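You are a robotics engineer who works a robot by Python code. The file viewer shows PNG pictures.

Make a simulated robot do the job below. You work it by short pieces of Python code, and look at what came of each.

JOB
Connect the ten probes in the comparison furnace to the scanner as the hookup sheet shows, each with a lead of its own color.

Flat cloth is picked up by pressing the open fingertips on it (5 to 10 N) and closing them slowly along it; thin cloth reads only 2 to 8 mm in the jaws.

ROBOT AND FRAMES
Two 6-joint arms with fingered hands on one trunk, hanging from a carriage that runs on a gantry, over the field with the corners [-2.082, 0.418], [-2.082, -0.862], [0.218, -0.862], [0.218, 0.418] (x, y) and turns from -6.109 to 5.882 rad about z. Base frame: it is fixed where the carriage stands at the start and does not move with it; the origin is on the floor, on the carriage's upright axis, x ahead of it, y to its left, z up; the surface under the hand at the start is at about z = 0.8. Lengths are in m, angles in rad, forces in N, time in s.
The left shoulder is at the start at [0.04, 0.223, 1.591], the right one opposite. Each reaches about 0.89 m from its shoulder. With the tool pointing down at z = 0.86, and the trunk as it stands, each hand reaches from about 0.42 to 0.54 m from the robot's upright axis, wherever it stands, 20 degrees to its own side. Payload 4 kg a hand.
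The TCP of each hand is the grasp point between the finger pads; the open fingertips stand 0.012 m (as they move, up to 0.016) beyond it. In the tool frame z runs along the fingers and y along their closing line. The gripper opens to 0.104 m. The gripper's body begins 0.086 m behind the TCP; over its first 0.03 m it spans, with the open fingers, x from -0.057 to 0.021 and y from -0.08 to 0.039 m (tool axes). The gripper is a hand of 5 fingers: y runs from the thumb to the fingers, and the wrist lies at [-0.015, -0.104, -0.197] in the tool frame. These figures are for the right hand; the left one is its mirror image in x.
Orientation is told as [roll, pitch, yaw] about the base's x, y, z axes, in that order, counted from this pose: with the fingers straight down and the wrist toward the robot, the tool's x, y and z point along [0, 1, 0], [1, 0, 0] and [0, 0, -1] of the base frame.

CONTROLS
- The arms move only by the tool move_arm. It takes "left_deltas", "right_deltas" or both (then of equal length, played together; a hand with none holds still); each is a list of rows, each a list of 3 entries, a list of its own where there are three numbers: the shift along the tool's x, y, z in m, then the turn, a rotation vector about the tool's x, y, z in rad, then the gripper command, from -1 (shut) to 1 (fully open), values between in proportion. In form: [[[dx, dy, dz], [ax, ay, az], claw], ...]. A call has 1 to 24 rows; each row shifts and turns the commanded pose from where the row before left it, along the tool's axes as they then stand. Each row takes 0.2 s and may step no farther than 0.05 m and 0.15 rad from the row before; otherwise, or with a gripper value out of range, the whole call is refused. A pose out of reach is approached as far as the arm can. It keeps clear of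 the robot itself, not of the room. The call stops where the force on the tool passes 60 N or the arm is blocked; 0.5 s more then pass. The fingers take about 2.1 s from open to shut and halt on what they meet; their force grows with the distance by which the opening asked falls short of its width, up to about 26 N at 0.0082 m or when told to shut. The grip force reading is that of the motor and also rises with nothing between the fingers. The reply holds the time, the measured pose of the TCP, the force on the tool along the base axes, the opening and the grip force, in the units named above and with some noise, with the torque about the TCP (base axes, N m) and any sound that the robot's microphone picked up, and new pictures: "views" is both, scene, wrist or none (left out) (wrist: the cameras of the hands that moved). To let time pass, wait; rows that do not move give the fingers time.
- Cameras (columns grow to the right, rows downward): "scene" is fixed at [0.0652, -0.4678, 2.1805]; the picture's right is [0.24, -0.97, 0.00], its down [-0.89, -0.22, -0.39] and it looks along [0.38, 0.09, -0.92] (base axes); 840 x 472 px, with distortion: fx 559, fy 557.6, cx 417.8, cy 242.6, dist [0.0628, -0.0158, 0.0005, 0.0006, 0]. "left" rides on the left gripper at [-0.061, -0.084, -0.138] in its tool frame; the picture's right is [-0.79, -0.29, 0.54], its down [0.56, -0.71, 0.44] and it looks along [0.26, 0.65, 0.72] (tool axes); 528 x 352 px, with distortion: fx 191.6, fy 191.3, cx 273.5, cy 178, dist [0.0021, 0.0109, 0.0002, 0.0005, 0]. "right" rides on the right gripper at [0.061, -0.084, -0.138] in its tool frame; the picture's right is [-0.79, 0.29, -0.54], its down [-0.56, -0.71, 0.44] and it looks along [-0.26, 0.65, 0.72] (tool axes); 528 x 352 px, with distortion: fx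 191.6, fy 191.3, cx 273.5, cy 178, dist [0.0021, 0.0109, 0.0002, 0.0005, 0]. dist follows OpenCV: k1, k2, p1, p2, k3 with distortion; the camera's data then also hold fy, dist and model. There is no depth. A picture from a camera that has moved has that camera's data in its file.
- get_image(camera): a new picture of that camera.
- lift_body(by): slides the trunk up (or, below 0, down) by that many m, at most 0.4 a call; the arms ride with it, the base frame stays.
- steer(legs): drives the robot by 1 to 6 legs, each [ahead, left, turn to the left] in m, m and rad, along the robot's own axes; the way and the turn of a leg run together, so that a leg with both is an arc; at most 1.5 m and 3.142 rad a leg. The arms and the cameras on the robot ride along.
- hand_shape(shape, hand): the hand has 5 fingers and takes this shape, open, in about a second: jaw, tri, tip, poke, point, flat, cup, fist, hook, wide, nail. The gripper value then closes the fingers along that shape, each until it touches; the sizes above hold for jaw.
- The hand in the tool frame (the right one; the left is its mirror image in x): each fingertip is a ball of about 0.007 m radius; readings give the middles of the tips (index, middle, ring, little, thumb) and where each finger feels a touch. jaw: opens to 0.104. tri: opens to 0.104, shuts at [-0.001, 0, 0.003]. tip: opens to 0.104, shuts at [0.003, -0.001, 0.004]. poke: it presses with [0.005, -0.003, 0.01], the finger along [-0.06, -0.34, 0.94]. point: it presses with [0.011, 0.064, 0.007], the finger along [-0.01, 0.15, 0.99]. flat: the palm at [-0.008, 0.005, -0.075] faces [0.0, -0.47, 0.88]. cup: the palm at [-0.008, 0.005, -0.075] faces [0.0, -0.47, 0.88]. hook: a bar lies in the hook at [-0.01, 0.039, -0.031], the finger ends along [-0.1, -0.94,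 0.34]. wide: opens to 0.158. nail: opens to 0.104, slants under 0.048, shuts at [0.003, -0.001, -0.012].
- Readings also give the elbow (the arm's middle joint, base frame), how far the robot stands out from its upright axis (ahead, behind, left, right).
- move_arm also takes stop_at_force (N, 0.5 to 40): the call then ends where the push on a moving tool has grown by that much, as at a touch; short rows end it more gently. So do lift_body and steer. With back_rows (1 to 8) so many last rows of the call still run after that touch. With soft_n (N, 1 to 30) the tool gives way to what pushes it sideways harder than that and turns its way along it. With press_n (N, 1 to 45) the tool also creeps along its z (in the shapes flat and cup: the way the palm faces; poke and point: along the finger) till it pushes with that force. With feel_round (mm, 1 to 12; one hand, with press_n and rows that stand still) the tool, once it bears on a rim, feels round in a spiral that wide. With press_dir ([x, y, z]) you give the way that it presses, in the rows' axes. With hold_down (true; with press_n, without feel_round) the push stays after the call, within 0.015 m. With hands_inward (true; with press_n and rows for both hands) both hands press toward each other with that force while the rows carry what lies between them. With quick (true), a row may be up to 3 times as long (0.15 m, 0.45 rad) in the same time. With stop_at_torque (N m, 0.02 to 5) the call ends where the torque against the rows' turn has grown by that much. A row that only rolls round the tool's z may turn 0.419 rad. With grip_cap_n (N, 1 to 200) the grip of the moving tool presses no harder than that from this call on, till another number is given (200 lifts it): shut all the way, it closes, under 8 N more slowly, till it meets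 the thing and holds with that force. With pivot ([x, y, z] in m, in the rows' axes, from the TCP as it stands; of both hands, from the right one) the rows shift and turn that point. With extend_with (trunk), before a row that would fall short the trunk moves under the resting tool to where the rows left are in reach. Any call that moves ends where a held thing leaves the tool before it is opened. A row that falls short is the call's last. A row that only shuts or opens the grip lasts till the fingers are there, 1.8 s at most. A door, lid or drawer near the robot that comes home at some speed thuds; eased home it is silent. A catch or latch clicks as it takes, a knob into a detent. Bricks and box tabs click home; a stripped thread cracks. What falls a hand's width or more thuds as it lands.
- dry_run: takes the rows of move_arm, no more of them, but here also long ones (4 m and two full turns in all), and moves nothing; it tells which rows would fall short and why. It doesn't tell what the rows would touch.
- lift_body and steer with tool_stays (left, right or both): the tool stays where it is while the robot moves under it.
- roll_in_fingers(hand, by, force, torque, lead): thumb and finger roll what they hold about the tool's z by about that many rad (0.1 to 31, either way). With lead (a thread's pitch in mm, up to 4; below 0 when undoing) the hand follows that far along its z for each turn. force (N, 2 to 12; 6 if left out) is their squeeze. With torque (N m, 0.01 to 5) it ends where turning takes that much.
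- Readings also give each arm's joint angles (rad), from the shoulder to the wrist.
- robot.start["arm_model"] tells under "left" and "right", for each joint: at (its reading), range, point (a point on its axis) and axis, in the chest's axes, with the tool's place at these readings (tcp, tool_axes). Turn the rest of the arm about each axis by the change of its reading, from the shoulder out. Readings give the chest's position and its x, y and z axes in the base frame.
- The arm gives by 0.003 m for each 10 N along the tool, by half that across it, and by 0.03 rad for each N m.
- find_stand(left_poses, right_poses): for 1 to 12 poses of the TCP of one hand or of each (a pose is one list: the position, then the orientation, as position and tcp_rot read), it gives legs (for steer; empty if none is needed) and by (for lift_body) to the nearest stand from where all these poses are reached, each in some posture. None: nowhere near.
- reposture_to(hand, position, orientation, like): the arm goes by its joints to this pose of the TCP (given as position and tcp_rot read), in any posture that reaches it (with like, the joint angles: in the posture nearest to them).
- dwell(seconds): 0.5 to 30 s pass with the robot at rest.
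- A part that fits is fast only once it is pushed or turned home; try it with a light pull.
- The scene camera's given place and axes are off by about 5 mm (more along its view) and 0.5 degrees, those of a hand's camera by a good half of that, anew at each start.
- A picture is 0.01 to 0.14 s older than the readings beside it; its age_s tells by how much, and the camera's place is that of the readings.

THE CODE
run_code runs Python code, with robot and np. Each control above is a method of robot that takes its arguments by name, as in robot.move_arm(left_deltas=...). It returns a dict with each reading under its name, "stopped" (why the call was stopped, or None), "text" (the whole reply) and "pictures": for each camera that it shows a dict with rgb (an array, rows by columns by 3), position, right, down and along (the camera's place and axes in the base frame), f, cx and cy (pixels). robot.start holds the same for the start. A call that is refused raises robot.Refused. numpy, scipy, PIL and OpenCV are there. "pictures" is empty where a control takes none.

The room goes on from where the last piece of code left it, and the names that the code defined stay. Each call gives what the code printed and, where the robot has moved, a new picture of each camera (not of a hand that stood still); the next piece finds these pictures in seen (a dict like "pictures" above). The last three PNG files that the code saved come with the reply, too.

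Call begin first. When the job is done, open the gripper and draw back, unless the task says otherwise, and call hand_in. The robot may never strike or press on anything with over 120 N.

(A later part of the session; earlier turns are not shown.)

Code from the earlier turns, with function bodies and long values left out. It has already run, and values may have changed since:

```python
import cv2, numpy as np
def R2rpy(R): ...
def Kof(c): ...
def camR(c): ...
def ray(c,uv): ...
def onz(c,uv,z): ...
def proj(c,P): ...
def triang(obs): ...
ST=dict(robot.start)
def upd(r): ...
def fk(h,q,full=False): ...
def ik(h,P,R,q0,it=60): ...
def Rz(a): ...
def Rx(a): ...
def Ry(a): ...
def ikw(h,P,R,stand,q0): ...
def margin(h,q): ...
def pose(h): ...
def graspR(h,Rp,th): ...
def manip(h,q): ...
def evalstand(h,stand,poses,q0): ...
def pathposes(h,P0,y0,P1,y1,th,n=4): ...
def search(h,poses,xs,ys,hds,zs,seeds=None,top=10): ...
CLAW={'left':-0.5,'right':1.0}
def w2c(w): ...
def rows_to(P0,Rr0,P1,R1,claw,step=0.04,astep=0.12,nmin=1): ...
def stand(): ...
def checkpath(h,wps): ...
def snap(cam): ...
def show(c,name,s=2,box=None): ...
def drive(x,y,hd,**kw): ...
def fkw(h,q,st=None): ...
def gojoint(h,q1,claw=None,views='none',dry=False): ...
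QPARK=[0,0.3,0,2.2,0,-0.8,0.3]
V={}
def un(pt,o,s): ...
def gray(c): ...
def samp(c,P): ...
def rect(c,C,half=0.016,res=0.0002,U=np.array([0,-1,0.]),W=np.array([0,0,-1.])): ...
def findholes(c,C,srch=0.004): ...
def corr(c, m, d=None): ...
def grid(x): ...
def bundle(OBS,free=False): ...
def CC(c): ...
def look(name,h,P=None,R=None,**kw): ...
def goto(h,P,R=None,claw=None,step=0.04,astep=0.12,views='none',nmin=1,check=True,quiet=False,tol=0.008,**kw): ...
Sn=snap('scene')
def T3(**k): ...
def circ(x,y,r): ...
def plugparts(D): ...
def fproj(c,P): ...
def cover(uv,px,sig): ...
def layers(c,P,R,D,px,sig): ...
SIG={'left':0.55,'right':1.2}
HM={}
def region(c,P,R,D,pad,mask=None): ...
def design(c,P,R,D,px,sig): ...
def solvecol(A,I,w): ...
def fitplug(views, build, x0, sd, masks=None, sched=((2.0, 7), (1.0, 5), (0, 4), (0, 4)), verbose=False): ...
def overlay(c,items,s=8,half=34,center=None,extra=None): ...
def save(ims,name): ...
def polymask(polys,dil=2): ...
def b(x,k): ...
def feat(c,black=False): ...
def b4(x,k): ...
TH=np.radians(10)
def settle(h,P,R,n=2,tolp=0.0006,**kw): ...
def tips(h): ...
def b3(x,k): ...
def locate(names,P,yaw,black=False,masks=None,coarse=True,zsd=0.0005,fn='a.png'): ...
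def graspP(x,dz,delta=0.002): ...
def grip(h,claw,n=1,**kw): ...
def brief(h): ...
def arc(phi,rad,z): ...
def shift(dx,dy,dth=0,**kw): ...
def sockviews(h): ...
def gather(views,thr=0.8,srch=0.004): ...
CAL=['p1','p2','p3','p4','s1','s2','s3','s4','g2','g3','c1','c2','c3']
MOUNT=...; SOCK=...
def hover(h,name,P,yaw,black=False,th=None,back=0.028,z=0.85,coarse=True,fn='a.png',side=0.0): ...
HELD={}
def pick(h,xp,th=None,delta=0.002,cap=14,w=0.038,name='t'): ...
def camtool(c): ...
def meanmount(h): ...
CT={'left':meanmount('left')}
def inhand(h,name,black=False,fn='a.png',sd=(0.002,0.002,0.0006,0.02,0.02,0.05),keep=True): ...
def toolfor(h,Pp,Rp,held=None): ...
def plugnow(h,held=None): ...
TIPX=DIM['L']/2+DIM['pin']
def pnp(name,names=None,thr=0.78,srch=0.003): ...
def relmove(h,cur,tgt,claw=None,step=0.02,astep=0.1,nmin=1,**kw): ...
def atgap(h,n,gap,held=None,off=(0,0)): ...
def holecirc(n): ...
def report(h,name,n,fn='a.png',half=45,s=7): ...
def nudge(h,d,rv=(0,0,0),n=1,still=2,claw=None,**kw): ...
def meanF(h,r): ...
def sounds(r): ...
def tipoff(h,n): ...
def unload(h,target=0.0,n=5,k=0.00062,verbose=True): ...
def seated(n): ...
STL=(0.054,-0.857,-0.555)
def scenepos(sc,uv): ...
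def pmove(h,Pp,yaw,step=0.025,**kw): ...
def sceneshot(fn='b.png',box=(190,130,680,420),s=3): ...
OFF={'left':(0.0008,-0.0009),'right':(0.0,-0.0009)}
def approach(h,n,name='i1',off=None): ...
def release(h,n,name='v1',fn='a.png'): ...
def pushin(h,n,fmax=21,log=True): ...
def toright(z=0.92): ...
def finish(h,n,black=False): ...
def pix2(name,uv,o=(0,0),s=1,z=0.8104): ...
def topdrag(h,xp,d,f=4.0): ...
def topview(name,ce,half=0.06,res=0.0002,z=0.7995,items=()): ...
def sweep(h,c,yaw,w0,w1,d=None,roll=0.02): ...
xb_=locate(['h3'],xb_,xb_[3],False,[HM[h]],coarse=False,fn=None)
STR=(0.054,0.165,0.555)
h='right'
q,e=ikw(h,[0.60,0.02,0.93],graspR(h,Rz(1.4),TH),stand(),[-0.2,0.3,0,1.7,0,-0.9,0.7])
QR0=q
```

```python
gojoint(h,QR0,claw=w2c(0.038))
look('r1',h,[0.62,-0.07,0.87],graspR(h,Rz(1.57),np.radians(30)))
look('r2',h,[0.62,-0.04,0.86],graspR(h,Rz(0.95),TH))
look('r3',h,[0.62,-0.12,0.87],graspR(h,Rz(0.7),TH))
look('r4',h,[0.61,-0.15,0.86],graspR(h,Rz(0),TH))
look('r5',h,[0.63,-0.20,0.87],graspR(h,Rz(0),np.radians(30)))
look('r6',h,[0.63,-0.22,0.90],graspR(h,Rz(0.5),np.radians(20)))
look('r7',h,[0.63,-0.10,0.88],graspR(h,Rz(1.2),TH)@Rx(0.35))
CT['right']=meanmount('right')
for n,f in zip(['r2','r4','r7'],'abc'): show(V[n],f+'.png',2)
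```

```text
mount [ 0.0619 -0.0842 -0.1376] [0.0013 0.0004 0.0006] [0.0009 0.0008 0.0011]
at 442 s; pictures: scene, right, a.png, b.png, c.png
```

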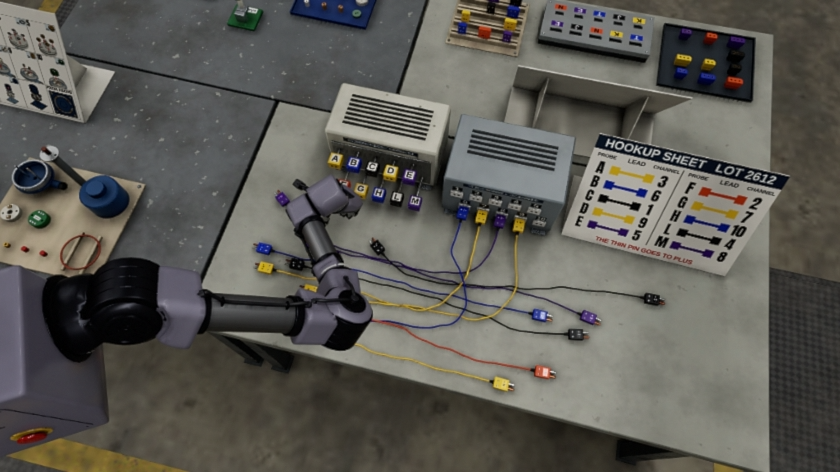

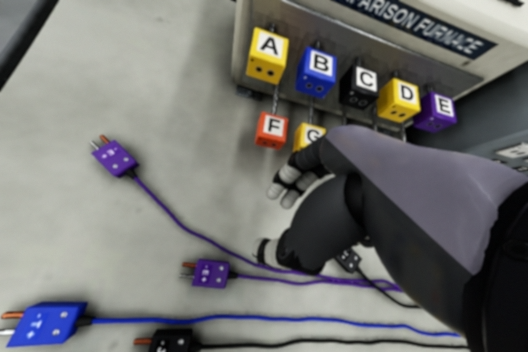

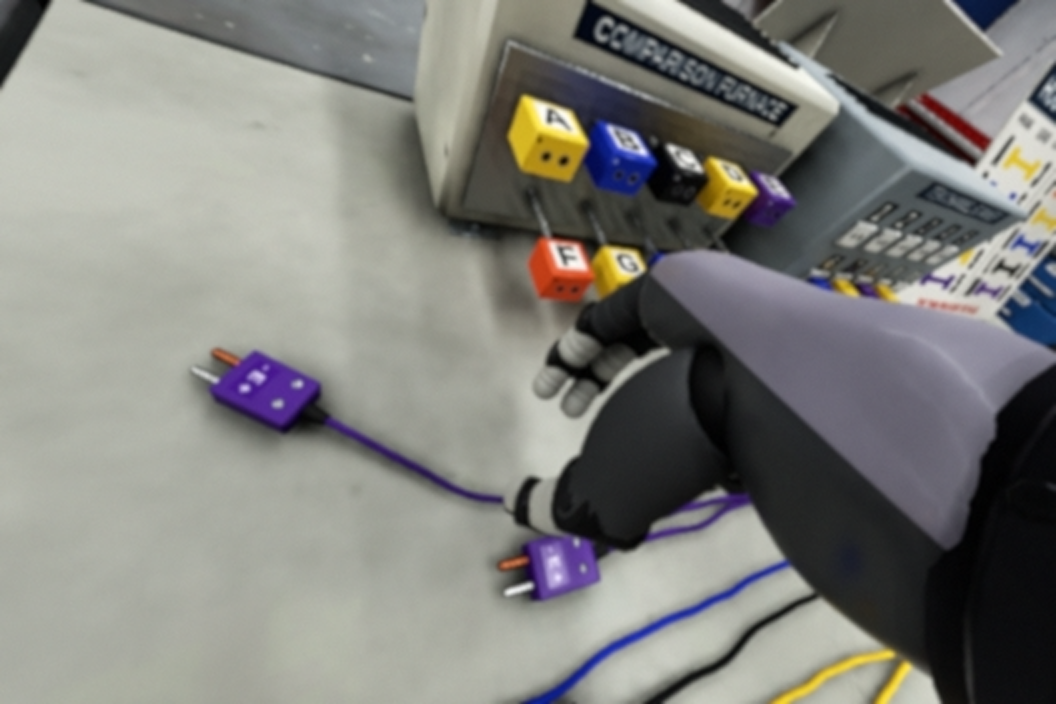

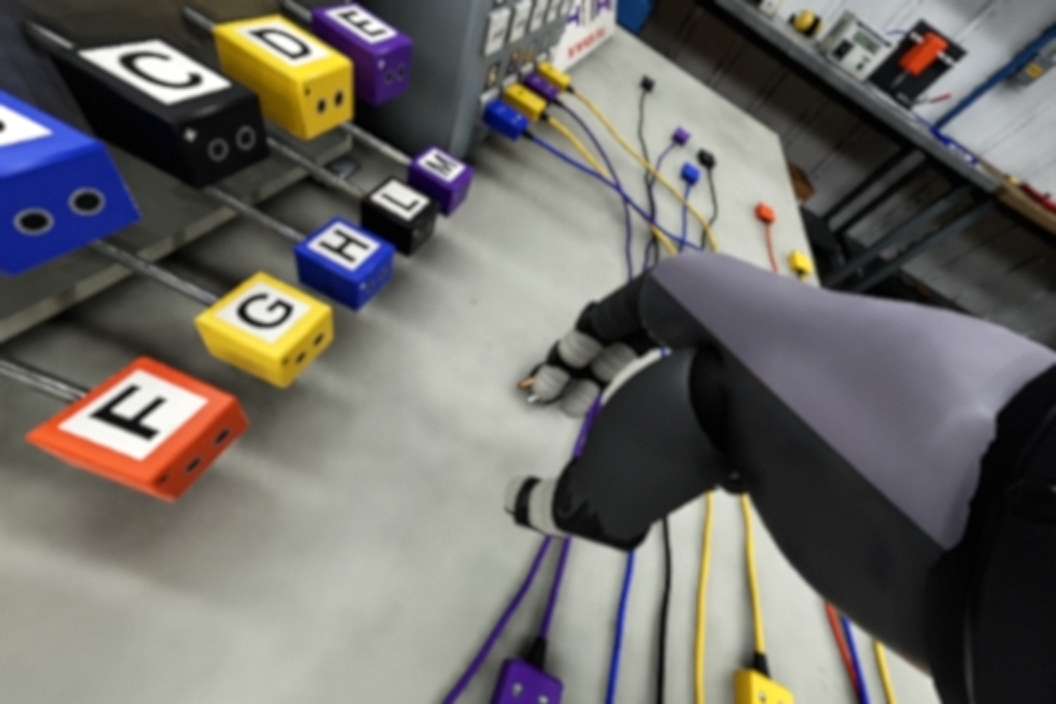

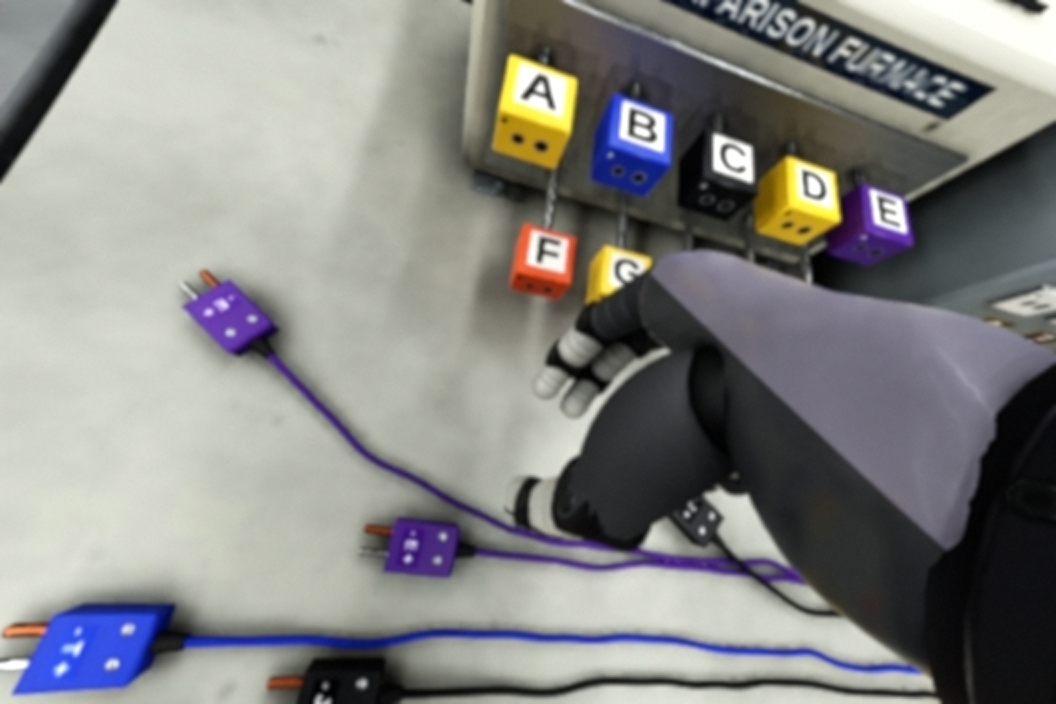

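```python
RV=['r1','r2','r3','r4','r5','r6','r7']
OL=gather(CAL,srch=0.003)
for it in range(2):
    OR=[o for o in gather(RV,thr=0.8,srch=0.006 if it==0 else 0.003) if o[1] in 'ABCDEFGHLM']
    print([(o[0],o[1],round(float(o[3]),2)) for o in OR])
    S_,M_,xb=bundle(OL+OR)
    MOUNT['right']=M_['right']
print(np.array([S_[n]-SOCK[n] for n in ['A','M','1','10']])*1000,M_['left']-MOUNT['left'])
```

```text
[('r1', 'A', 0.94), ('r1', 'B', 0.96), ('r1', 'D', 0.94), ('r1', 'E', 0.95), ('r2', 'A', 0.94), ('r2', 'B', 0.91), ('r2', 'D', 0.83), ('r2', 'F', 0.87), ('r3', 'A', 0.95), ('r3', 'B', 0.97), ('r3', 'D', 0.9), ('r3', 'F', 0.89), ('r3', 'G', 0.88), ('r4', 'B', 0.98), ('r4', 'D', 0.93), ('r4', 'E', 0.85), ('r4', 'F', 0.87), ('r4', 'G', 0.87), ('r5', 'D', 0.95), ('r5', 'E', 0.95), ('r5', 'F', 0.87), ('r5', 'G', 0.91), ('r5', 'H', 0.83), ('r6', 'B', 0.98), ('r6', 'D', 0.93), ('r6', 'E', 0.93), ('r6', 'F', 0.89), ('r6', 'G', 0.88), ('r7', 'A', 0.95), ('r7', 'B', 0.96), ('r7', 'D', 0.91), ('r7', 'E', 0.82)]
rms px 0.06907152420764368 max 0.2463888481588299
grid [ 0.7575 -0.0695  0.904   0.0006  0.7538 -0.3995  0.904   0.0008 -0.04  ] 
sd [0.0003 0.0002 0.0005 0.001  0.0002 0.0002 0.0005 0.0009 0.0001 0.0003 0.0003 0.0004 0.0008 0.0007 0.0007 0.0003 0.0004 0.0005 0.0013 0.0013 0.0012]
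{'left': array([ 0.0026, -0.0023,  0.0003,  0.0029,  0.0016, -0.0011]), 'right': array([-0.0017, -0.0011,  0.0007, -0.0064, -0.0016,  0.0018])}
{'c1': [0.1, 0.2, 0.4, 0.1, -2.3, 0.5], 'c2': [-0.7, -0.0, 0.1, -0.1, 0.7, -0.4], 'c3': [0.2, 0.1, -0.3, -0.9, 0.1, 0.9], 'g2': [-0.2, -0.1, -0.1, -0.1, 0.7, 0.4], 'g3': [0.1, -0.5, 0.1, -0.4, -1.2, -2.3], 'p1': [0.0, -0.5, -0.2, -0.3, 0.2, -0.8], 'p2': [-0.1, 0.2, -0.1, 0.9, 0.2, -0.9], 'p3': [-0.0, 0.2, 0.1, 0.8, -1.9, 0.5], 'p4': [-0.0, -0.5, 0.1, -0.7, 0.1, 0.4], 'r1': [0.3, -0.0, 0.1, 0.4, -2.6, -0.0], 'r2': [-0.2, -0.3, 0.0, -0.3, 0.3, -3.8], 'r3': [-0.3, 0.3, -0.0, 1.3, 1.4, -0.8], 'r4': [0.4, 0.1, 0.6, 0.3, -0.2, 1.9], 'r5': [0.0, -0.6, -0.0, -0.8, -0.1, -1.4], 'r6': [0.1, 0.2, -0.3, -0.0, 0.2, 0.9], 'r7': [0.0, -0.1, -0.1, 0.4, 0.4, 0.3], 's1': [0.5, 0.4, -0.0, -0.2, -0.4, 1.8], 's2': [-0.4, -0.1, -0.1, 0.2, 0.8, -0.7], 's3': [0.6, 0.2, -0.4, -0.2, 0.0, -0.1], 's4': [-1.2, 0.1, 0.6, -0.4, -0.4, 0.3]}
[('r1', 'A', 0.94), ('r1', 'B', 0.96), ('r1', 'D', 0.94), ('r1', 'E', 0.95), ('r2', 'A', 0.94), ('r2', 'B', 0.91), ('r2', 'D', 0.82), ('r2', 'F', 0.86), ('r3', 'A', 0.95), ('r3', 'B', 0.97), ('r3', 'D', 0.9), ('r3', 'F', 0.89), ('r3', 'G', 0.88), ('r4', 'B', 0.99), ('r4', 'D', 0.94), ('r4', 'E', 0.85), ('r4', 'F', 0.91), ('r4', 'G', 0.88), ('r5', 'B', 0.82), ('r5', 'D', 0.95), ('r5', 'E', 0.95), ('r5', 'F', 0.88), ('r5', 'G', 0.92), ('r5', 'H', 0.84), ('r6', 'B', 0.98), ('r6', 'D', 0.93), ('r6', 'E', 0.93), ('r6', 'F', 0.9), ('r6', 'G', 0.89), ('r7', 'A', 0.95), ('r7', 'B', 0.96), ('r7', 'D', 0.91), ('r7', 'E', 0.82)]
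rms px 0.07243792483620405 max 0.2549207124475288
grid [ 0.7574 -0.0695  0.9042  0.0008  0.7537 -0.3995  0.9041  0.0009 -0.04  ] 
sd [0.0003 0.0002 0.0005 0.001  0.0002 0.0002 0.0005 0.0009 0.0001 0.0003 0.0003 0.0004 0.0008 0.0007 0.0007 0.0003 0.0004 0.0005 0.0014 0.0013 0.0012]
{'left': array([ 0.0025, -0.0024,  0.0002,  0.0028,  0.0014, -0.0012]), 'right': array([-0.0016, -0.0009,  0.0006, -0.0053, -0.0015,  0.002 ])}
{'c1': [0.1, 0.2, 0.4, 0.1, -2.3, 0.5], 'c2': [-0.7, -0.0, 0.1, -0.1, 0.7, -0.4], 'c3': [0.2, 0.1, -0.3, -0.9, 0.0, 0.9], 'g2': [-0.2, -0.1, -0.1, -0.2, 0.7, 0.4], 'g3': [0.1, -0.6, 0.1, -0.4, -1.2, -2.3], 'p1': [0.0, -0.5, -0.2, -0.3, 0.1, -0.8], 'p2': [-0.1, 0.2, -0.1, 0.9, 0.2, -1.0], 'p3': [-0.0, 0.2, 0.1, 0.8, -2.0, 0.5], 'p4': [-0.1, -0.5, 0.1, -0.7, 0.1, 0.4], 'r1': [0.3, -0.0, 0.1, 0.2, -2.5, 0.6], 'r2': [-0.2, -0.2, -0.0, -0.6, 0.5, -3.7], 'r3': [-0.3, 0.2, -0.0, 1.6, 1.5, -1.0], 'r4': [0.6, 0.1, 0.5, 0.3, -0.5, 0.9], 'r5': [0.0, -0.3, 0.0, -2.3, -0.2, -1.7], 'r6': [0.1, 0.2, -0.3, 0.2, 0.2, 0.8], 'r7': [0.0, -0.2, -0.2, 0.3, 0.5, 0.4], 's1': [0.6, 0.4, 0.0, -0.2, -0.5, 1.8], 's2': [-0.4, -0.1, -0.1, 0.2, 0.7, -0.7], 's3': [0.6, 0.2, -0.4, -0.2, 0.0, -0.1], 's4': [-1.1, 0.1, 0.6, -0.4, -0.4, 0.3]}
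[[-0.6641  0.1523  0.5007]
 [-0.2494  0.101   0.5007]
 [-0.2109  0.0756  0.4601]
 [-0.0695  0.0757  0.4601]] [-0.0002 -0.0003 -0.0004 -0.0004 -0.0005 -0.0002]
at 442 s; pictures: none, as the robot has not moved
```

```python
SOCK=S_;MOUNT=M_;ZP=0.8044
SIG['right']=0.95
HM['right']=polymask([np.array([(1056,355),(700,250),(655,265),(590,305),(535,380),(533,395),(558,402),(570,418),(590,410),(600,395),(580,455),(555,478),(515,478),(503,500),(515,522),(560,537),(630,552),(660,518),(725,490),(750,500),(935,680),(940,704),(1056,704)])/2],2)
sc=snap('scene');p=scenepos(Sn if False else sc,(377.5,247.3));print(p)
goto(h,[0.61,-0.2,0.88],graspR(h,Rz(0.8),TH))
xp=hover(h,'h2',p,0.8,True,fn='a.png')
save([topview('h2',xp,items=[xp])],'b.png')
print(ST['right_joint angles'])
```

```text
[ 0.6046 -0.2234]
plug [ 0.6008 -0.2265  0.8039  0.9282] rms 7.3
[-0.796, 0.916, 0.0, 1.651, -0.08, -0.787, 2.145]
at 445 s; pictures: scene, right, a.png, b.png
```

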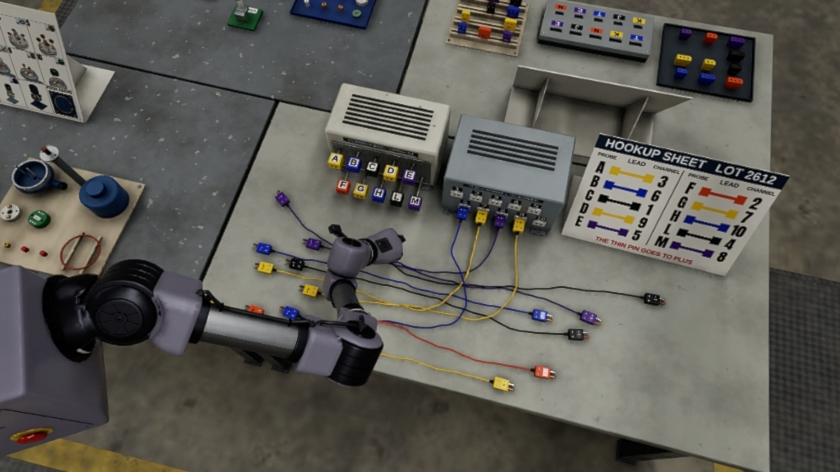

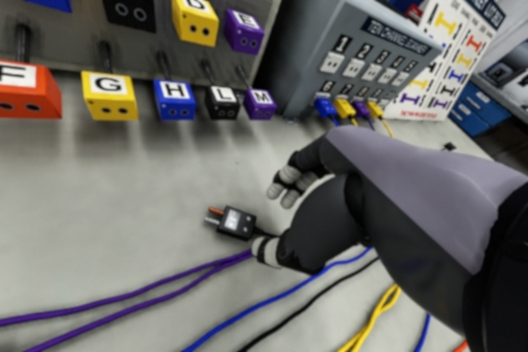

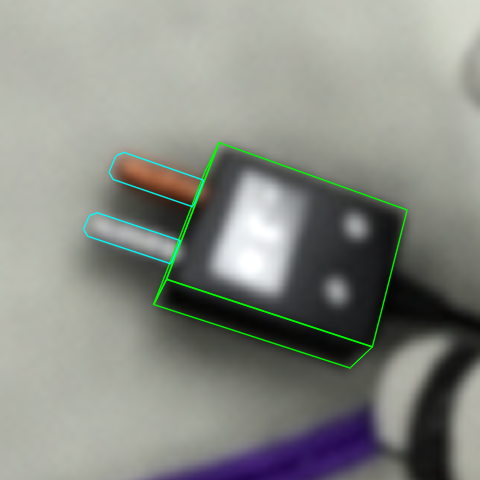

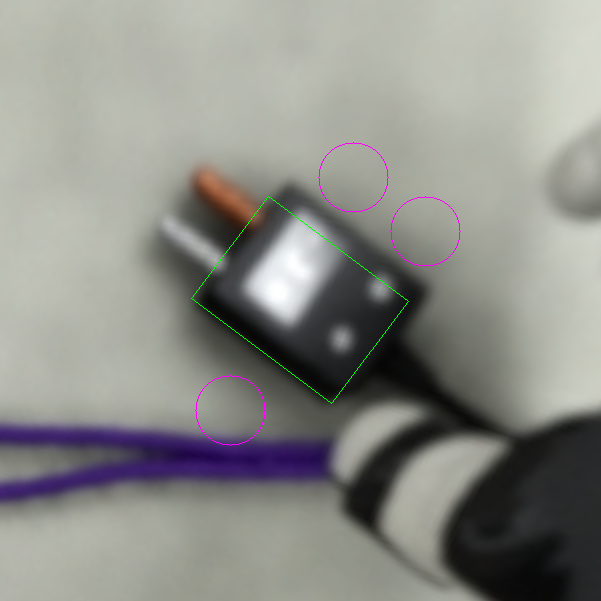

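```python
pick(h,xp,w=0.036)
pmove(h,[0.61,-0.235,0.85],0.5,step=0.015)
pmove(h,SOCK['L']+[-TIPX-0.065,0,0],0,step=0.015)
look('i1',h)
show(V['i1'],'a.png',8,(220,150,340,290))
save([overlay(camtool(V['i1']),[HELD[h]],s=10,half=28)],'b.png')
print(ST['right_joint angles'])
```

```text
touch z 0.8134 ['right_touch: [-, [-0.0134, 0.0227, 0.0123], -, -, -]']
right pos [0.6009, -0.2283, 0.8135] rot [0.171, -0.005, -0.639] F [0.3, -0.8, 0.6] T [-0.03, -0.02, 0.0] w 0.0216 gf 13.9
  tips [[0.007, 0.0169, 0.0038], [-0.0106, 0.0167, 0.0033], [-0.0007, -0.0175, 0.0028]] ['right_mean force: [0.03, 0.06, 0.37]', 'right_touch: [[0.0063, 0.0121, 0.004], [-0.0105, 0.0114, 0.0028], -, -, [0.0001, -0.0132, 0.003]]']
[-0.326, 0.716, 0.0, 1.531, 0.089, -1.461, 2.297]
at 456 s; pictures: scene, right, a.png, b.png
```

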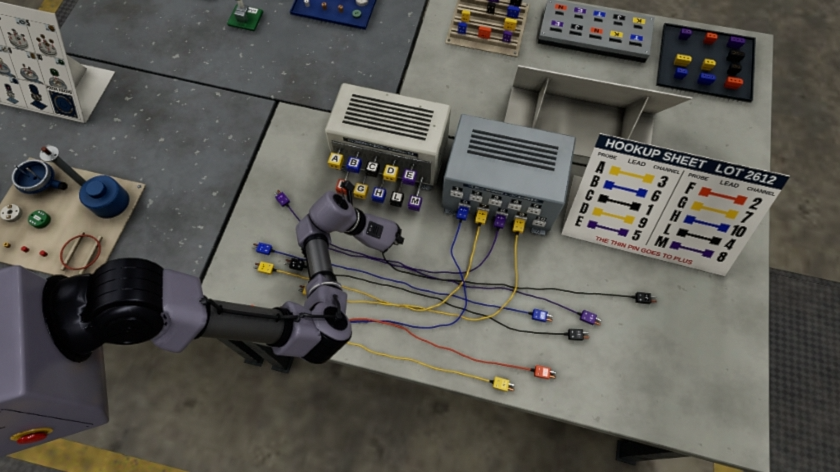

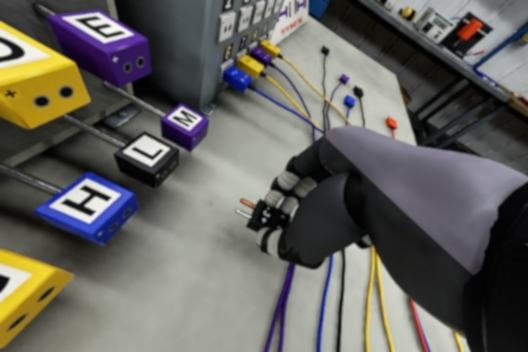

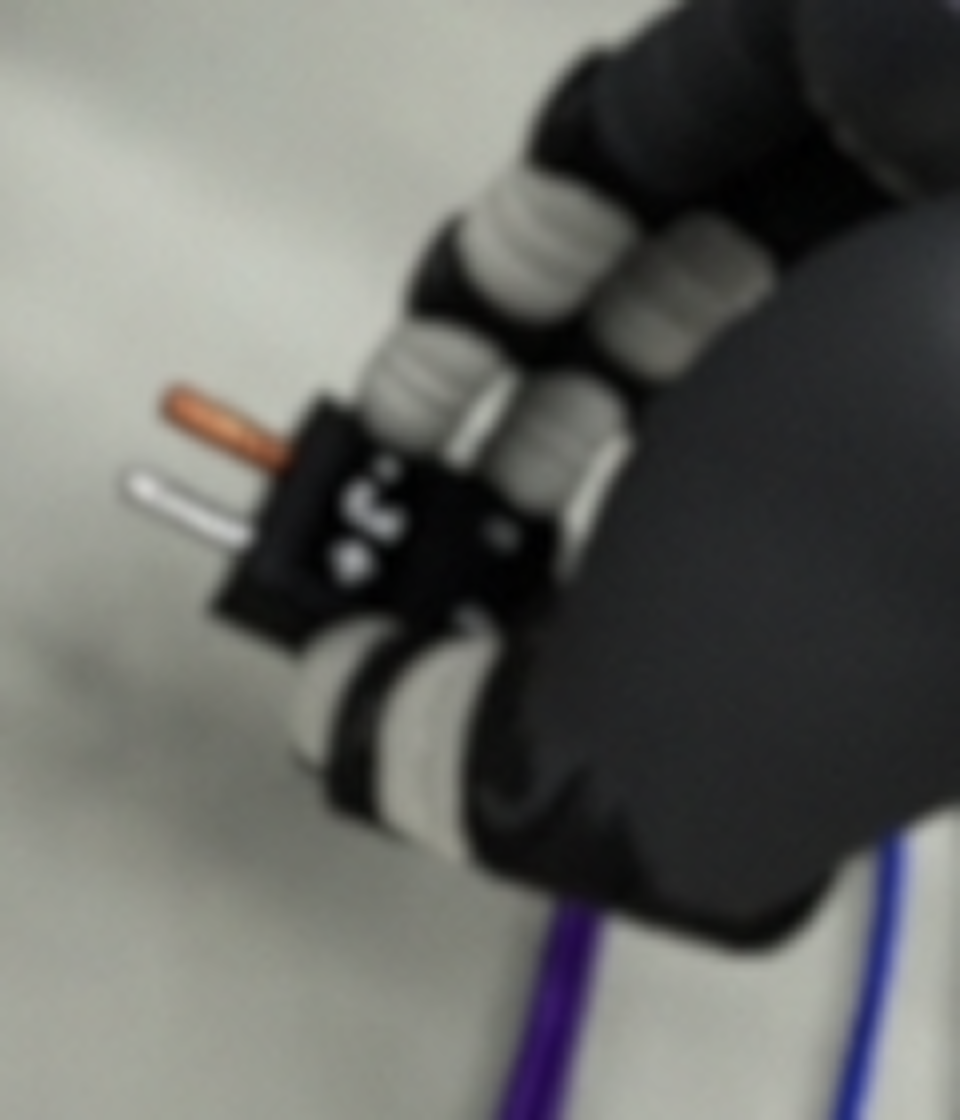

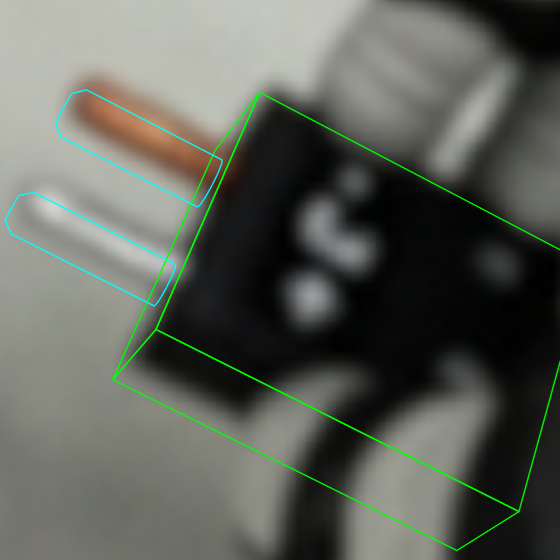

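```python
HM['rightC']=polymask([np.array([(1400,-100),(590,50),(410,290),(360,390),(355,415),(400,445),(440,460),(430,615),(370,612),(300,655),(285,720),(330,810),(470,870),(760,955),(1400,1100)])/8+[220,150]],1)
OFF['right']=(-0.0003,-0.0012)
HELD[h]=inhand(h,'i1',True,fn='c.png')
approach(h,'L')
look('i4',h);report(h,'i4','L','b.png',half=40)
ok=pushin(h,'L');print('seated',ok)
if ok: release(h,'L')
```

```text
inhand d(mm,mrad) [-0.9 -2.6 -0.4  7.6 23.8 -2.8] sd [ 0.2  0.4  0.6 19.6 16.7 13. ] rms 7.6
pnp ['D', 'E', 'G', 'H', '1'] [ 0.1 -0.4 -0.2 -0.1  0.2  0.1] res 0.16
tip-socket mm [-65.7  -1.9  -1.8] rot mrad [12. 22.  1.] reading-pnp [ 1.2  0.3 -0.8]
pnp ['D', 'E', 'G'] [ 0.5 -0.1 -0.1 -1.  -0.   0.8] res 0.2
tip-socket mm [-44.8   0.7  -1.8] rot mrad [ 2.  2. -5.] reading-pnp [ 0.5  0.3 -0.3]
at gap [-4.3 -1.5 -1.6]
pnp ['D'] [ 0.8 -0.   0.3 -0.1 -0.3  0.2] res 0.05
tip-socket mm [-3.8 -1.4 -1.1] rot mrad [-1. -4. -1.] reading-pnp [-0.3  0.1 -0.4]
[-0.8 -0.7 -1.4] [-0.3  0.  -0.8] 
[ 1.7 -1.5 -1.5] [-0.4 -0.1 -0.9] 
[ 2.3  0.1 -0.7] [-0.9  0.2 -1.1] 
[ 2.9 -1.4 -1.3] [-1.7  0.8 -1. ] 
[ 3.7 -1.7 -0.5] [-3.5  0.6 -0.6] 
[ 5.5 -1.9  0.1] [-3.6  0.5 -0.4] 
[ 8.6 -2.7 -0.2] [-3.4  0.1 -0.8] 
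[ 8.5 -1.4 -1.1] [-5.2 -0.2 -0.2] 
[ 9.6 -3.4 -2.1] [-7.7  0.3  0.8] 
[11.  -2.5 -1.9] [-9.6  1.   1.3] 
[11.5 -1.6 -1.5] [-11.3   0.3   1.6] 
[14.  -2.  -1.2] [-10.1   0.2   0.4] ['heard: snap']
[16.  -1.8 -1.7] [-13.    1.3   2.7] 
[16.4 -1.9 -1.7] [-15.9   0.4   2.8] 
seated True
rest [14.8 -1.3 -0.8] pull [ 3.84 -2.02 -1.06] [13.4 -0.4 -0.4] []
pnp ['D', 'E', 'G', 'H', '1'] [ 0.4 -0.3 -0.5 -0.1 -0.   0.2] res 0.14
at 491 s; pictures: scene, right, c.png, b.png, a.png
```

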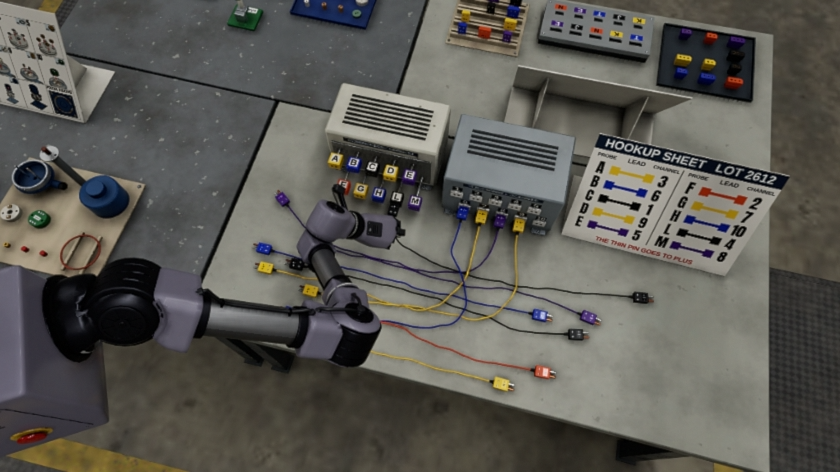

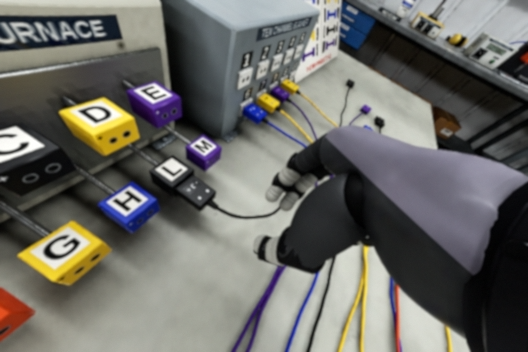

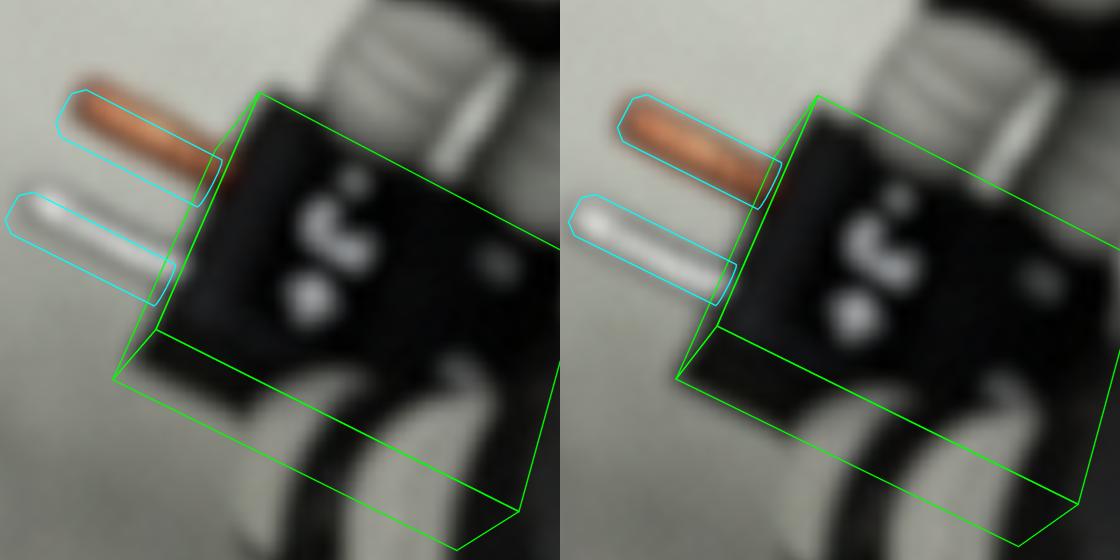

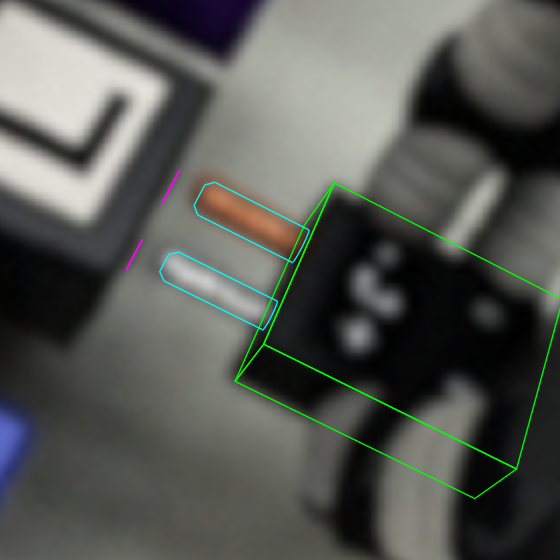

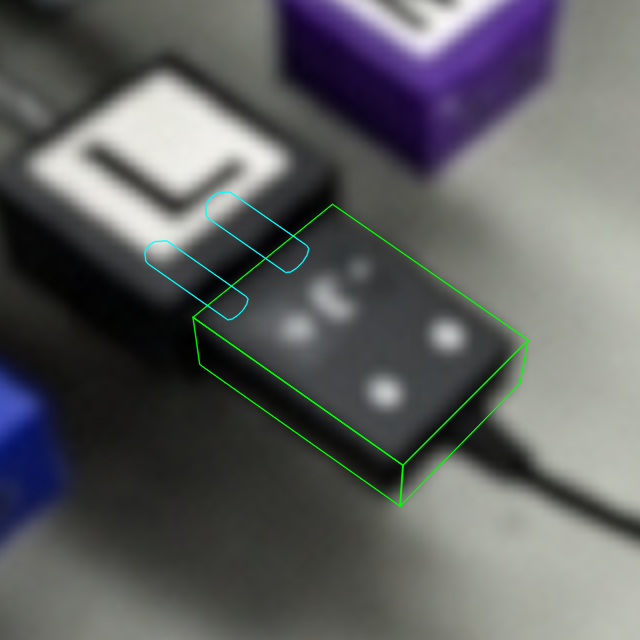

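```python
OFF['right']=(-0.0008,-0.0011)
def toleft(z=0.92):
    goto('right',[0.61,-0.12,z],graspR('right',Rz(0.6),TH))
toleft()
p=scenepos(sc,(282,198.5));print(p)
goto(h,[0.64,0.02,0.90],graspR(h,Rz(0.85),TH))
xp=hover(h,'h2',p,0.85,fn='a.png')
pick(h,xp)
pmove(h,[0.65,0.02,0.90],0.8)
pmove(h,[0.63,-0.13,0.94],0.4)
pmove(h,[0.62,-0.29,0.92],0.0)
pmove(h,[0.62,-0.294,0.87],0.0)
sc=sceneshot('b.png',(190,130,560,380),3)
print(ST['right_joint angles'])
```

```text
[0.6826 0.0704]
plug [0.6758 0.0657 0.8042 0.9471] rms 5.2
touch z 0.8136 ['right_touch: [-, [-0.0138, 0.0232, 0.0116], -, -, -]']
right pos [0.6751, 0.0652, 0.8136] rot [0.173, -0.002, -0.623] F [0.1, -0.6, 1.3] T [-0.04, 0.01, -0.01] w 0.0215 gf 13.8
  tips [[0.0074, 0.0181, 0.004], [-0.0092, 0.0159, 0.0036], [-0.0002, -0.0182, 0.0028]] ['right_mean force: [0.19, 0.11, 0.69]', 'right_touch: [[0.0066, 0.0129, 0.0036], [-0.0106, 0.012, 0.0045], -, -, [-0.0008, -0.0129, 0.0034]]']
Traceback (most recent call last):
  File "code54", line 12, in <module>
    pmove(h,[0.62,-0.29,0.92],0.0)
    ~~~~~^^^^^^^^^^^^^^^^^^^^^^^^^
  File "code37", line 2, in pmove
    def pmove(h,Pp,yaw,step=0.025,**kw): return goto(h,*toolfor(h,Pp,Rz(yaw)),step=step,**kw)
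                                                ~~~~^^^^^^^^^^^^^^^^^^^^^^^^^^^^^^^^^^^^^^^^^
  File "code15", line 8, in goto
    if w[2]>0.003 or w[1]<0.025: raise Exception(f'IK path fails {w} {q}')
                                 ^^^^^^^^^^^^^^^^^^^^^^^^^^^^^^^^^^^^^^^^^
Exception: IK path fails [0.303 0.018 0.   ] [-0.766   1.2795  0.      1.7772  0.5472 -1.3322  2.699 ]
at 506 s; pictures: scene, right, a.png
```

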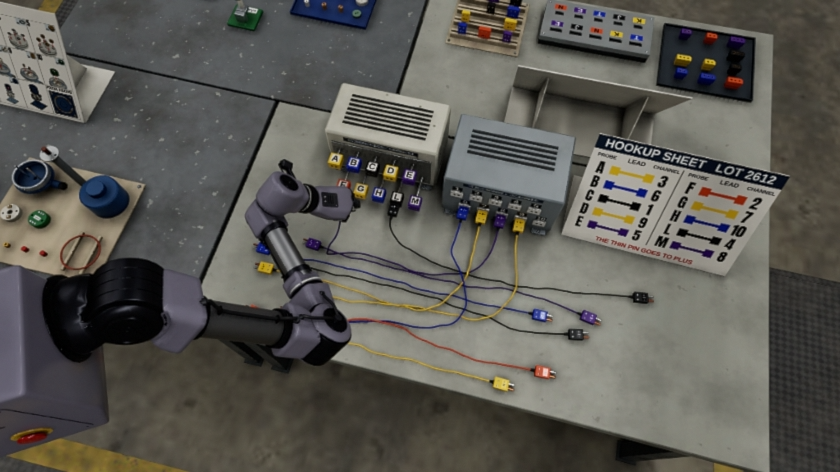

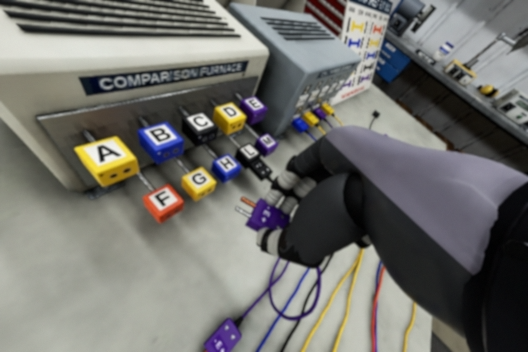

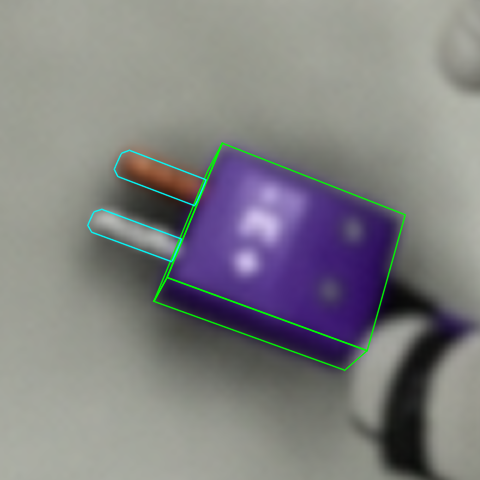

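```python
RIr=graspR('right',np.eye(3),TH)
poses=[(np.array(p),RIr) for p in [(0.62,-0.29,0.93),(0.62,-0.295,0.85),(0.70,-0.295,0.85),(0.74,-0.27,0.912),(0.65,-0.27,0.955),(0.65,-0.07,0.955),(0.74,-0.07,0.912),(0.70,-0.095,0.85),(0.62,-0.095,0.85)]]
o=search('right',poses,[0.0,0.05,0.1],[0.05,0.1,0.165,0.22],[0.15,0.3,0.45,0.555],[1.39,1.44],seeds=[[-0.3,0.7,0,1.5,0.09,-1.46,2.3]],top=12)
```

```text
[0.31 0.08 0.1  0.16 0.3  1.44] [-0.11  0.56  0.    1.55 -0.1  -1.51  1.98] [ 0.09  0.03  0.    1.26 -0.64 -1.44  2.04]
[0.31 0.07 0.1  0.22 0.15 1.39] [ 0.1   0.53  0.    1.5  -0.14 -1.53  1.74] [ 0.16  0.01  0.    1.34 -0.65 -1.47  1.84]
[0.31 0.06 0.1  0.22 0.3  1.44] [-0.15  0.69  0.    1.49  0.02 -1.41  2.01] [ 0.05  0.15  0.    1.29 -0.52 -1.41  2.02]
[0.26 0.09 0.1  0.1  0.3  1.44] [-0.04  0.39  0.    1.59 -0.28 -1.6   1.94] [ 0.14 -0.09  0.    1.19 -0.76 -1.45  2.09]
[0.26 0.06 0.05 0.05 0.45 1.44] [-0.04  0.45  0.    1.55 -0.2  -1.66  2.06] [ 0.24 -0.02  0.    1.08 -0.67 -1.51  2.19]
[0.26 0.05 0.05 0.16 0.45 1.44] [-0.2   0.74  0.    1.49  0.1  -1.47  2.15] [ 0.1   0.2   0.    1.22 -0.46 -1.47  2.13]
[0.25 0.07 0.05 0.1  0.45 1.44] [-0.11  0.58  0.    1.54 -0.07 -1.59  2.1 ] [ 0.17  0.07  0.    1.16 -0.58 -1.5   2.15]
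[0.25 0.05 0.1  0.16 0.15 1.44] [ 0.12  0.35  0.    1.41 -0.32 -1.46  1.77] [ 0.21 -0.09  0.    1.11 -0.78 -1.35  1.99]
[0.25 0.07 0.05 0.1  0.3  1.39] [ 0.12  0.42  0.    1.54 -0.25 -1.68  1.85] [ 0.27 -0.07  0.    1.19 -0.73 -1.54  2.  ]
[0.24 0.07 0.05 0.16 0.3  1.39] [ 0.06  0.58  0.    1.51 -0.08 -1.6   1.88] [ 0.22  0.06  0.    1.26 -0.6  -1.53  1.95]
[0.25 0.05 0.05 0.22 0.3  1.39] [ 0.02  0.71  0.    1.44  0.04 -1.5   1.9 ] [ 0.18  0.18  0.    1.29 -0.49 -1.51  1.93]
[0.23 0.09 0.1  0.16 0.15 1.39] [ 0.12  0.39  0.    1.56 -0.27 -1.61  1.73] [ 0.19 -0.1   0.    1.3  -0.77 -1.47  1.87]
61
at 506 s; pictures: none, as the robot has not moved
```

```python
STR=(0.10,0.165,0.30)
r=upd(robot.lift_body(by=0.05,tool_stays='right'));print(r['stopped'],pose(h)[0])
print(drive(*STR,tool_stays='right'),pose(h)[0],ST['right_joint angles'],pose('left')[0])
pmove(h,[0.62,-0.29,0.92],0.0)
pmove(h,[0.62,-0.294,0.87],0.0)
sc=sceneshot('b.png',(190,130,560,380),3)
finish(h,'M')
```

```text
None [ 0.6267 -0.1299  0.9508]
[0.0953, 0.171, 0.293] [ 0.625  -0.1312  0.9498] [-0.047, 0.208, 0.0, 1.717, -0.428, -1.468, 1.562] [0.5243 0.6463 1.215 ]
inhand d(mm,mrad) [  0.4   0.4  -0.2   0.5   1.3 -39.2] sd [ 0.3  0.5  0.6 19.7 18.2 17.2] rms 5.1
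pnp ['E', 'H', '1', '2'] [ 0.5  0.5  0.9 -0.4 -0.1  0.9] res 0.37
tip-socket mm [-65.2  -1.9  -1.5] rot mrad [ -2.  -2. -39.] reading-pnp [-0.4 -0.7 -0.5]
pnp ['E', 'H', '1'] [ 0.5  0.7  0.3  0.4 -0.1  0.9] res 0.11
tip-socket mm [-44.5  -1.   -0.1] rot mrad [ 0.  1. -1.] reading-pnp [ 0.2 -1.   0.2]
at gap [-4.1 -1.  -1.4]
[-3.2  0.5 -1.9] [ 0.2 -0.2 -0.2] 
[-0.3 -0.1 -1.6] [ 0.3 -0.2 -0. ] 
[ 3.2 -0.2 -0.4] [-0.5 -0.  -0.1] 
[ 2.5 -0.1 -1.7] [-2.6  0.4  0.5] 
[ 4.1 -1.6 -1.8] [-3.4  0.9  0.5] 
[ 4.9 -1.3 -2.6] [-4.7 -0.1  0.8] 
[ 7.4 -1.4 -1.6] [-5.   0.1  1. ] 
[ 7.6 -0.8 -1.5] [-6.   0.1  1.2] 
[ 8.  -1.1 -1.7] [-8.7  1.5  2.4] 
[10.6 -1.7 -1.5] [-9.1  1.   1.8] 
[10.8 -0.5 -0.6] [-10.6   0.    1.4] 
[14.6 -0.6 -0.4] [-9.9  0.2  1.5] ['heard: snap']
[15.7 -1.  -1.2] [-10.8   1.    2.6] 
[15.9 -0.9 -1.1] [-12.5   0.6   2.7] 
seated True
rest [12.9  1.   1.3] pull [ 3.19 -0.84 -1.  ] [12.8  1.1  1.6] []
pnp ['D', 'E', 'H', '1', '2'] [ 0.1  0.3  0.4 -0.4 -0.2  0.7] res 0.25
at 548 s; pictures: scene, right, left, b.png, c.png, a.png
```

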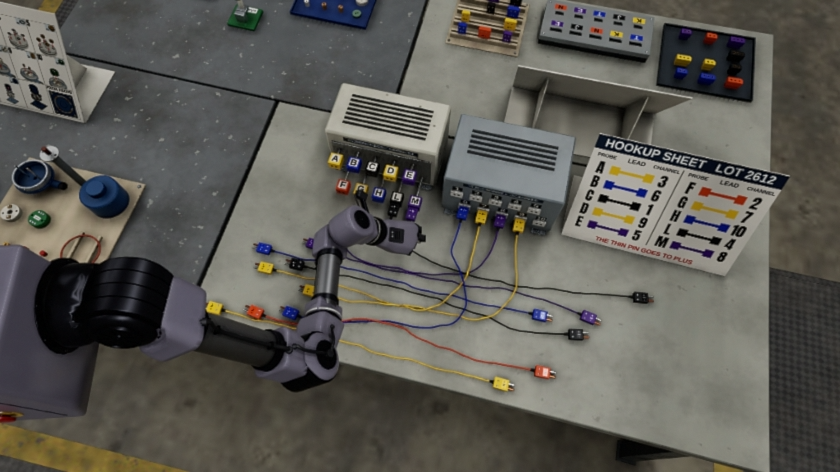

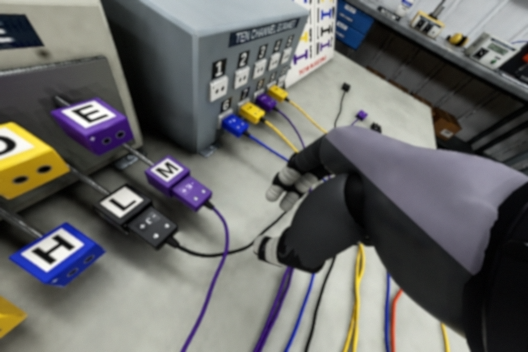

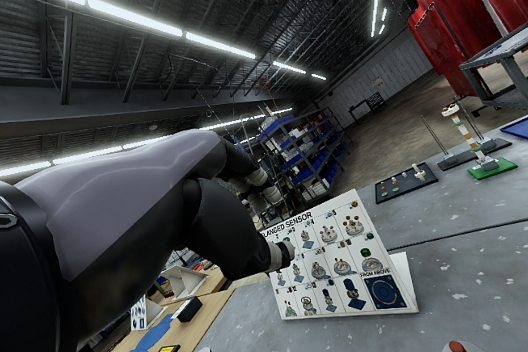

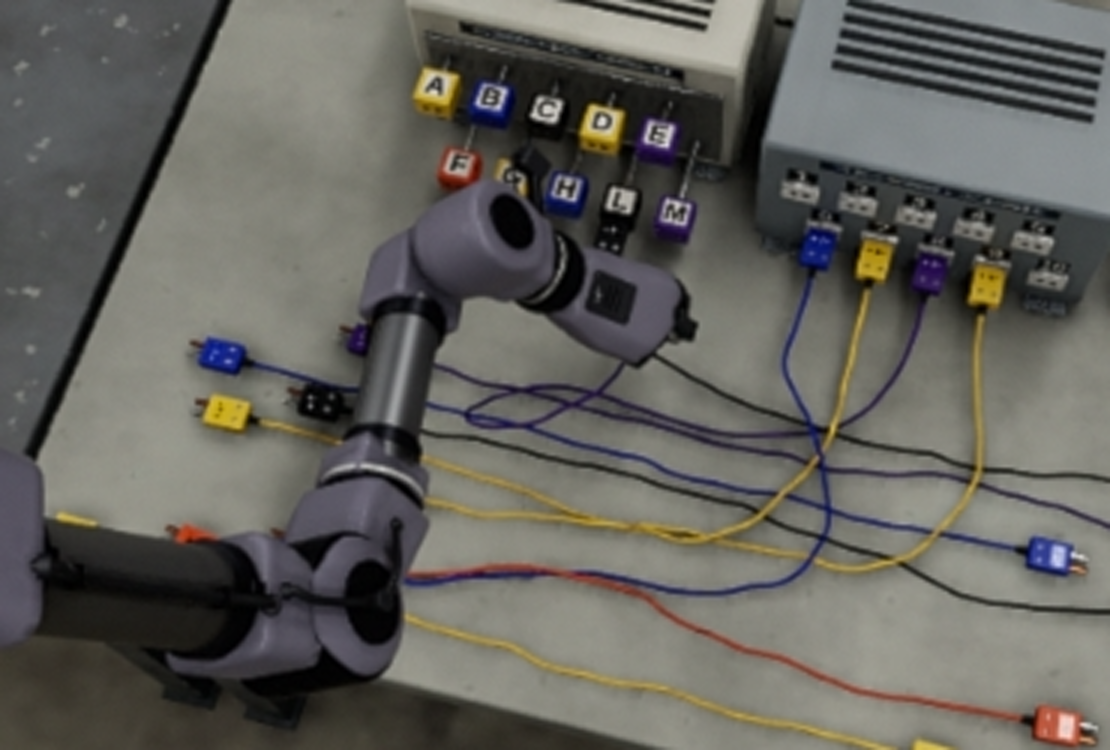

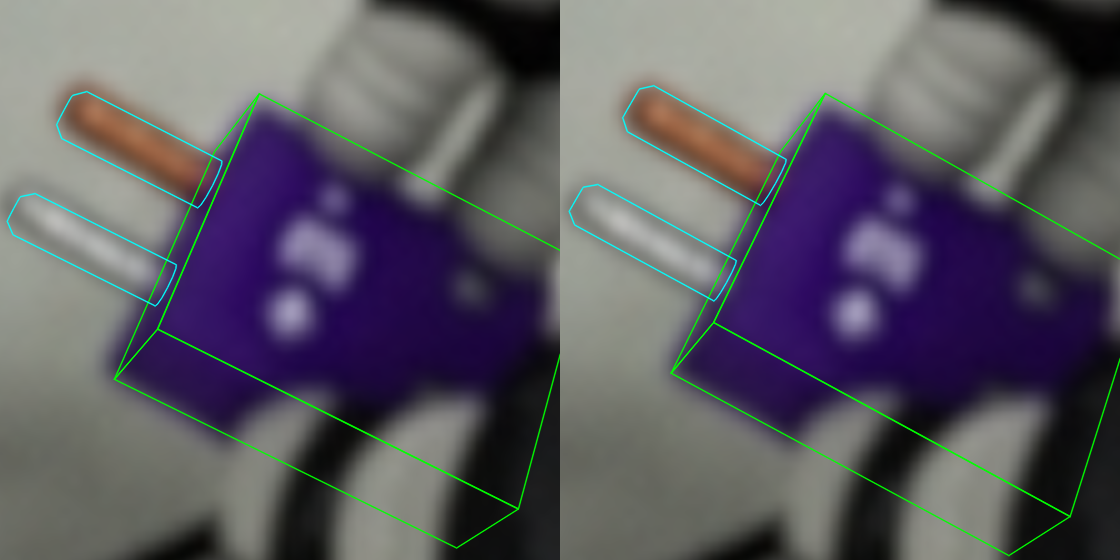

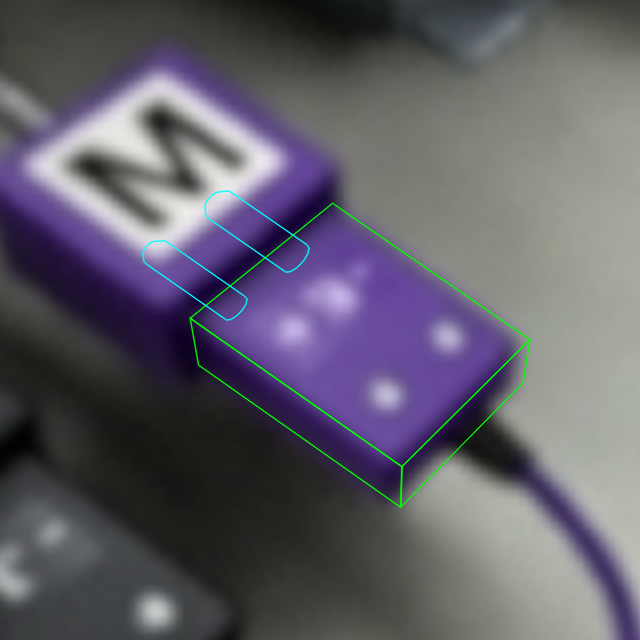

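```python
def beststand(h,p,yaw,xs,ys):
    st=stand();best=None
    poses=[(np.array([p[0],p[1],0.813]),graspR(h,Rz(yaw),TH)),(np.array([p[0],p[1],0.93]),graspR(h,Rz(yaw),TH)),(np.array([p[0]+0.03,p[1]-0.08*np.sign(yaw),0.93]),graspR(h,Rz(yaw*0.6),TH))]
    for x in xs:
        for y in ys:
            r=evalstand(h,(x,y,st[2],st[3]),poses,[-0.2,0.3,0,1.7,0,-0.9,0.7])
            if r:
                s=min(min(a[0],5*a[1],0.45) for a in r)-0.1*np.hypot(x-st[0],y-st[1])
                if best is None or s>best[0]: best=(s,x,y)
    return best
for p in [(0.526,0.07),(0.477,0.05),(0.356,0.03),(0.345,0.135),(0.57,-0.055),(0.38,-0.055)]:
    print(p,beststand(h,p,1.57,np.arange(-0.25,0.12,0.05),np.arange(0.115,0.42,0.05)))
```

```text
(0.526, 0.07) (np.float64(0.43947258816232593), np.float64(-5.551115123125783e-17), np.float64(0.21500000000000002))
(0.477, 0.05) (np.float64(0.43947258816232593), np.float64(-5.551115123125783e-17), np.float64(0.21500000000000002))
(0.356, 0.03) (np.float64(0.43001934935994324), np.float64(-0.10000000000000003), np.float64(0.21500000000000002))
(0.345, 0.135) (np.float64(0.4256437605529918), np.float64(-0.10000000000000003), np.float64(0.315))
(0.57, -0.055) (np.float64(0.44934700689130747), np.float64(0.09999999999999992), np.float64(0.165))
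(0.38, -0.055) (np.float64(0.4348333787546468), np.float64(-0.050000000000000044), np.float64(0.21500000000000002))
at 548 s; pictures: none, as the robot has not moved
```

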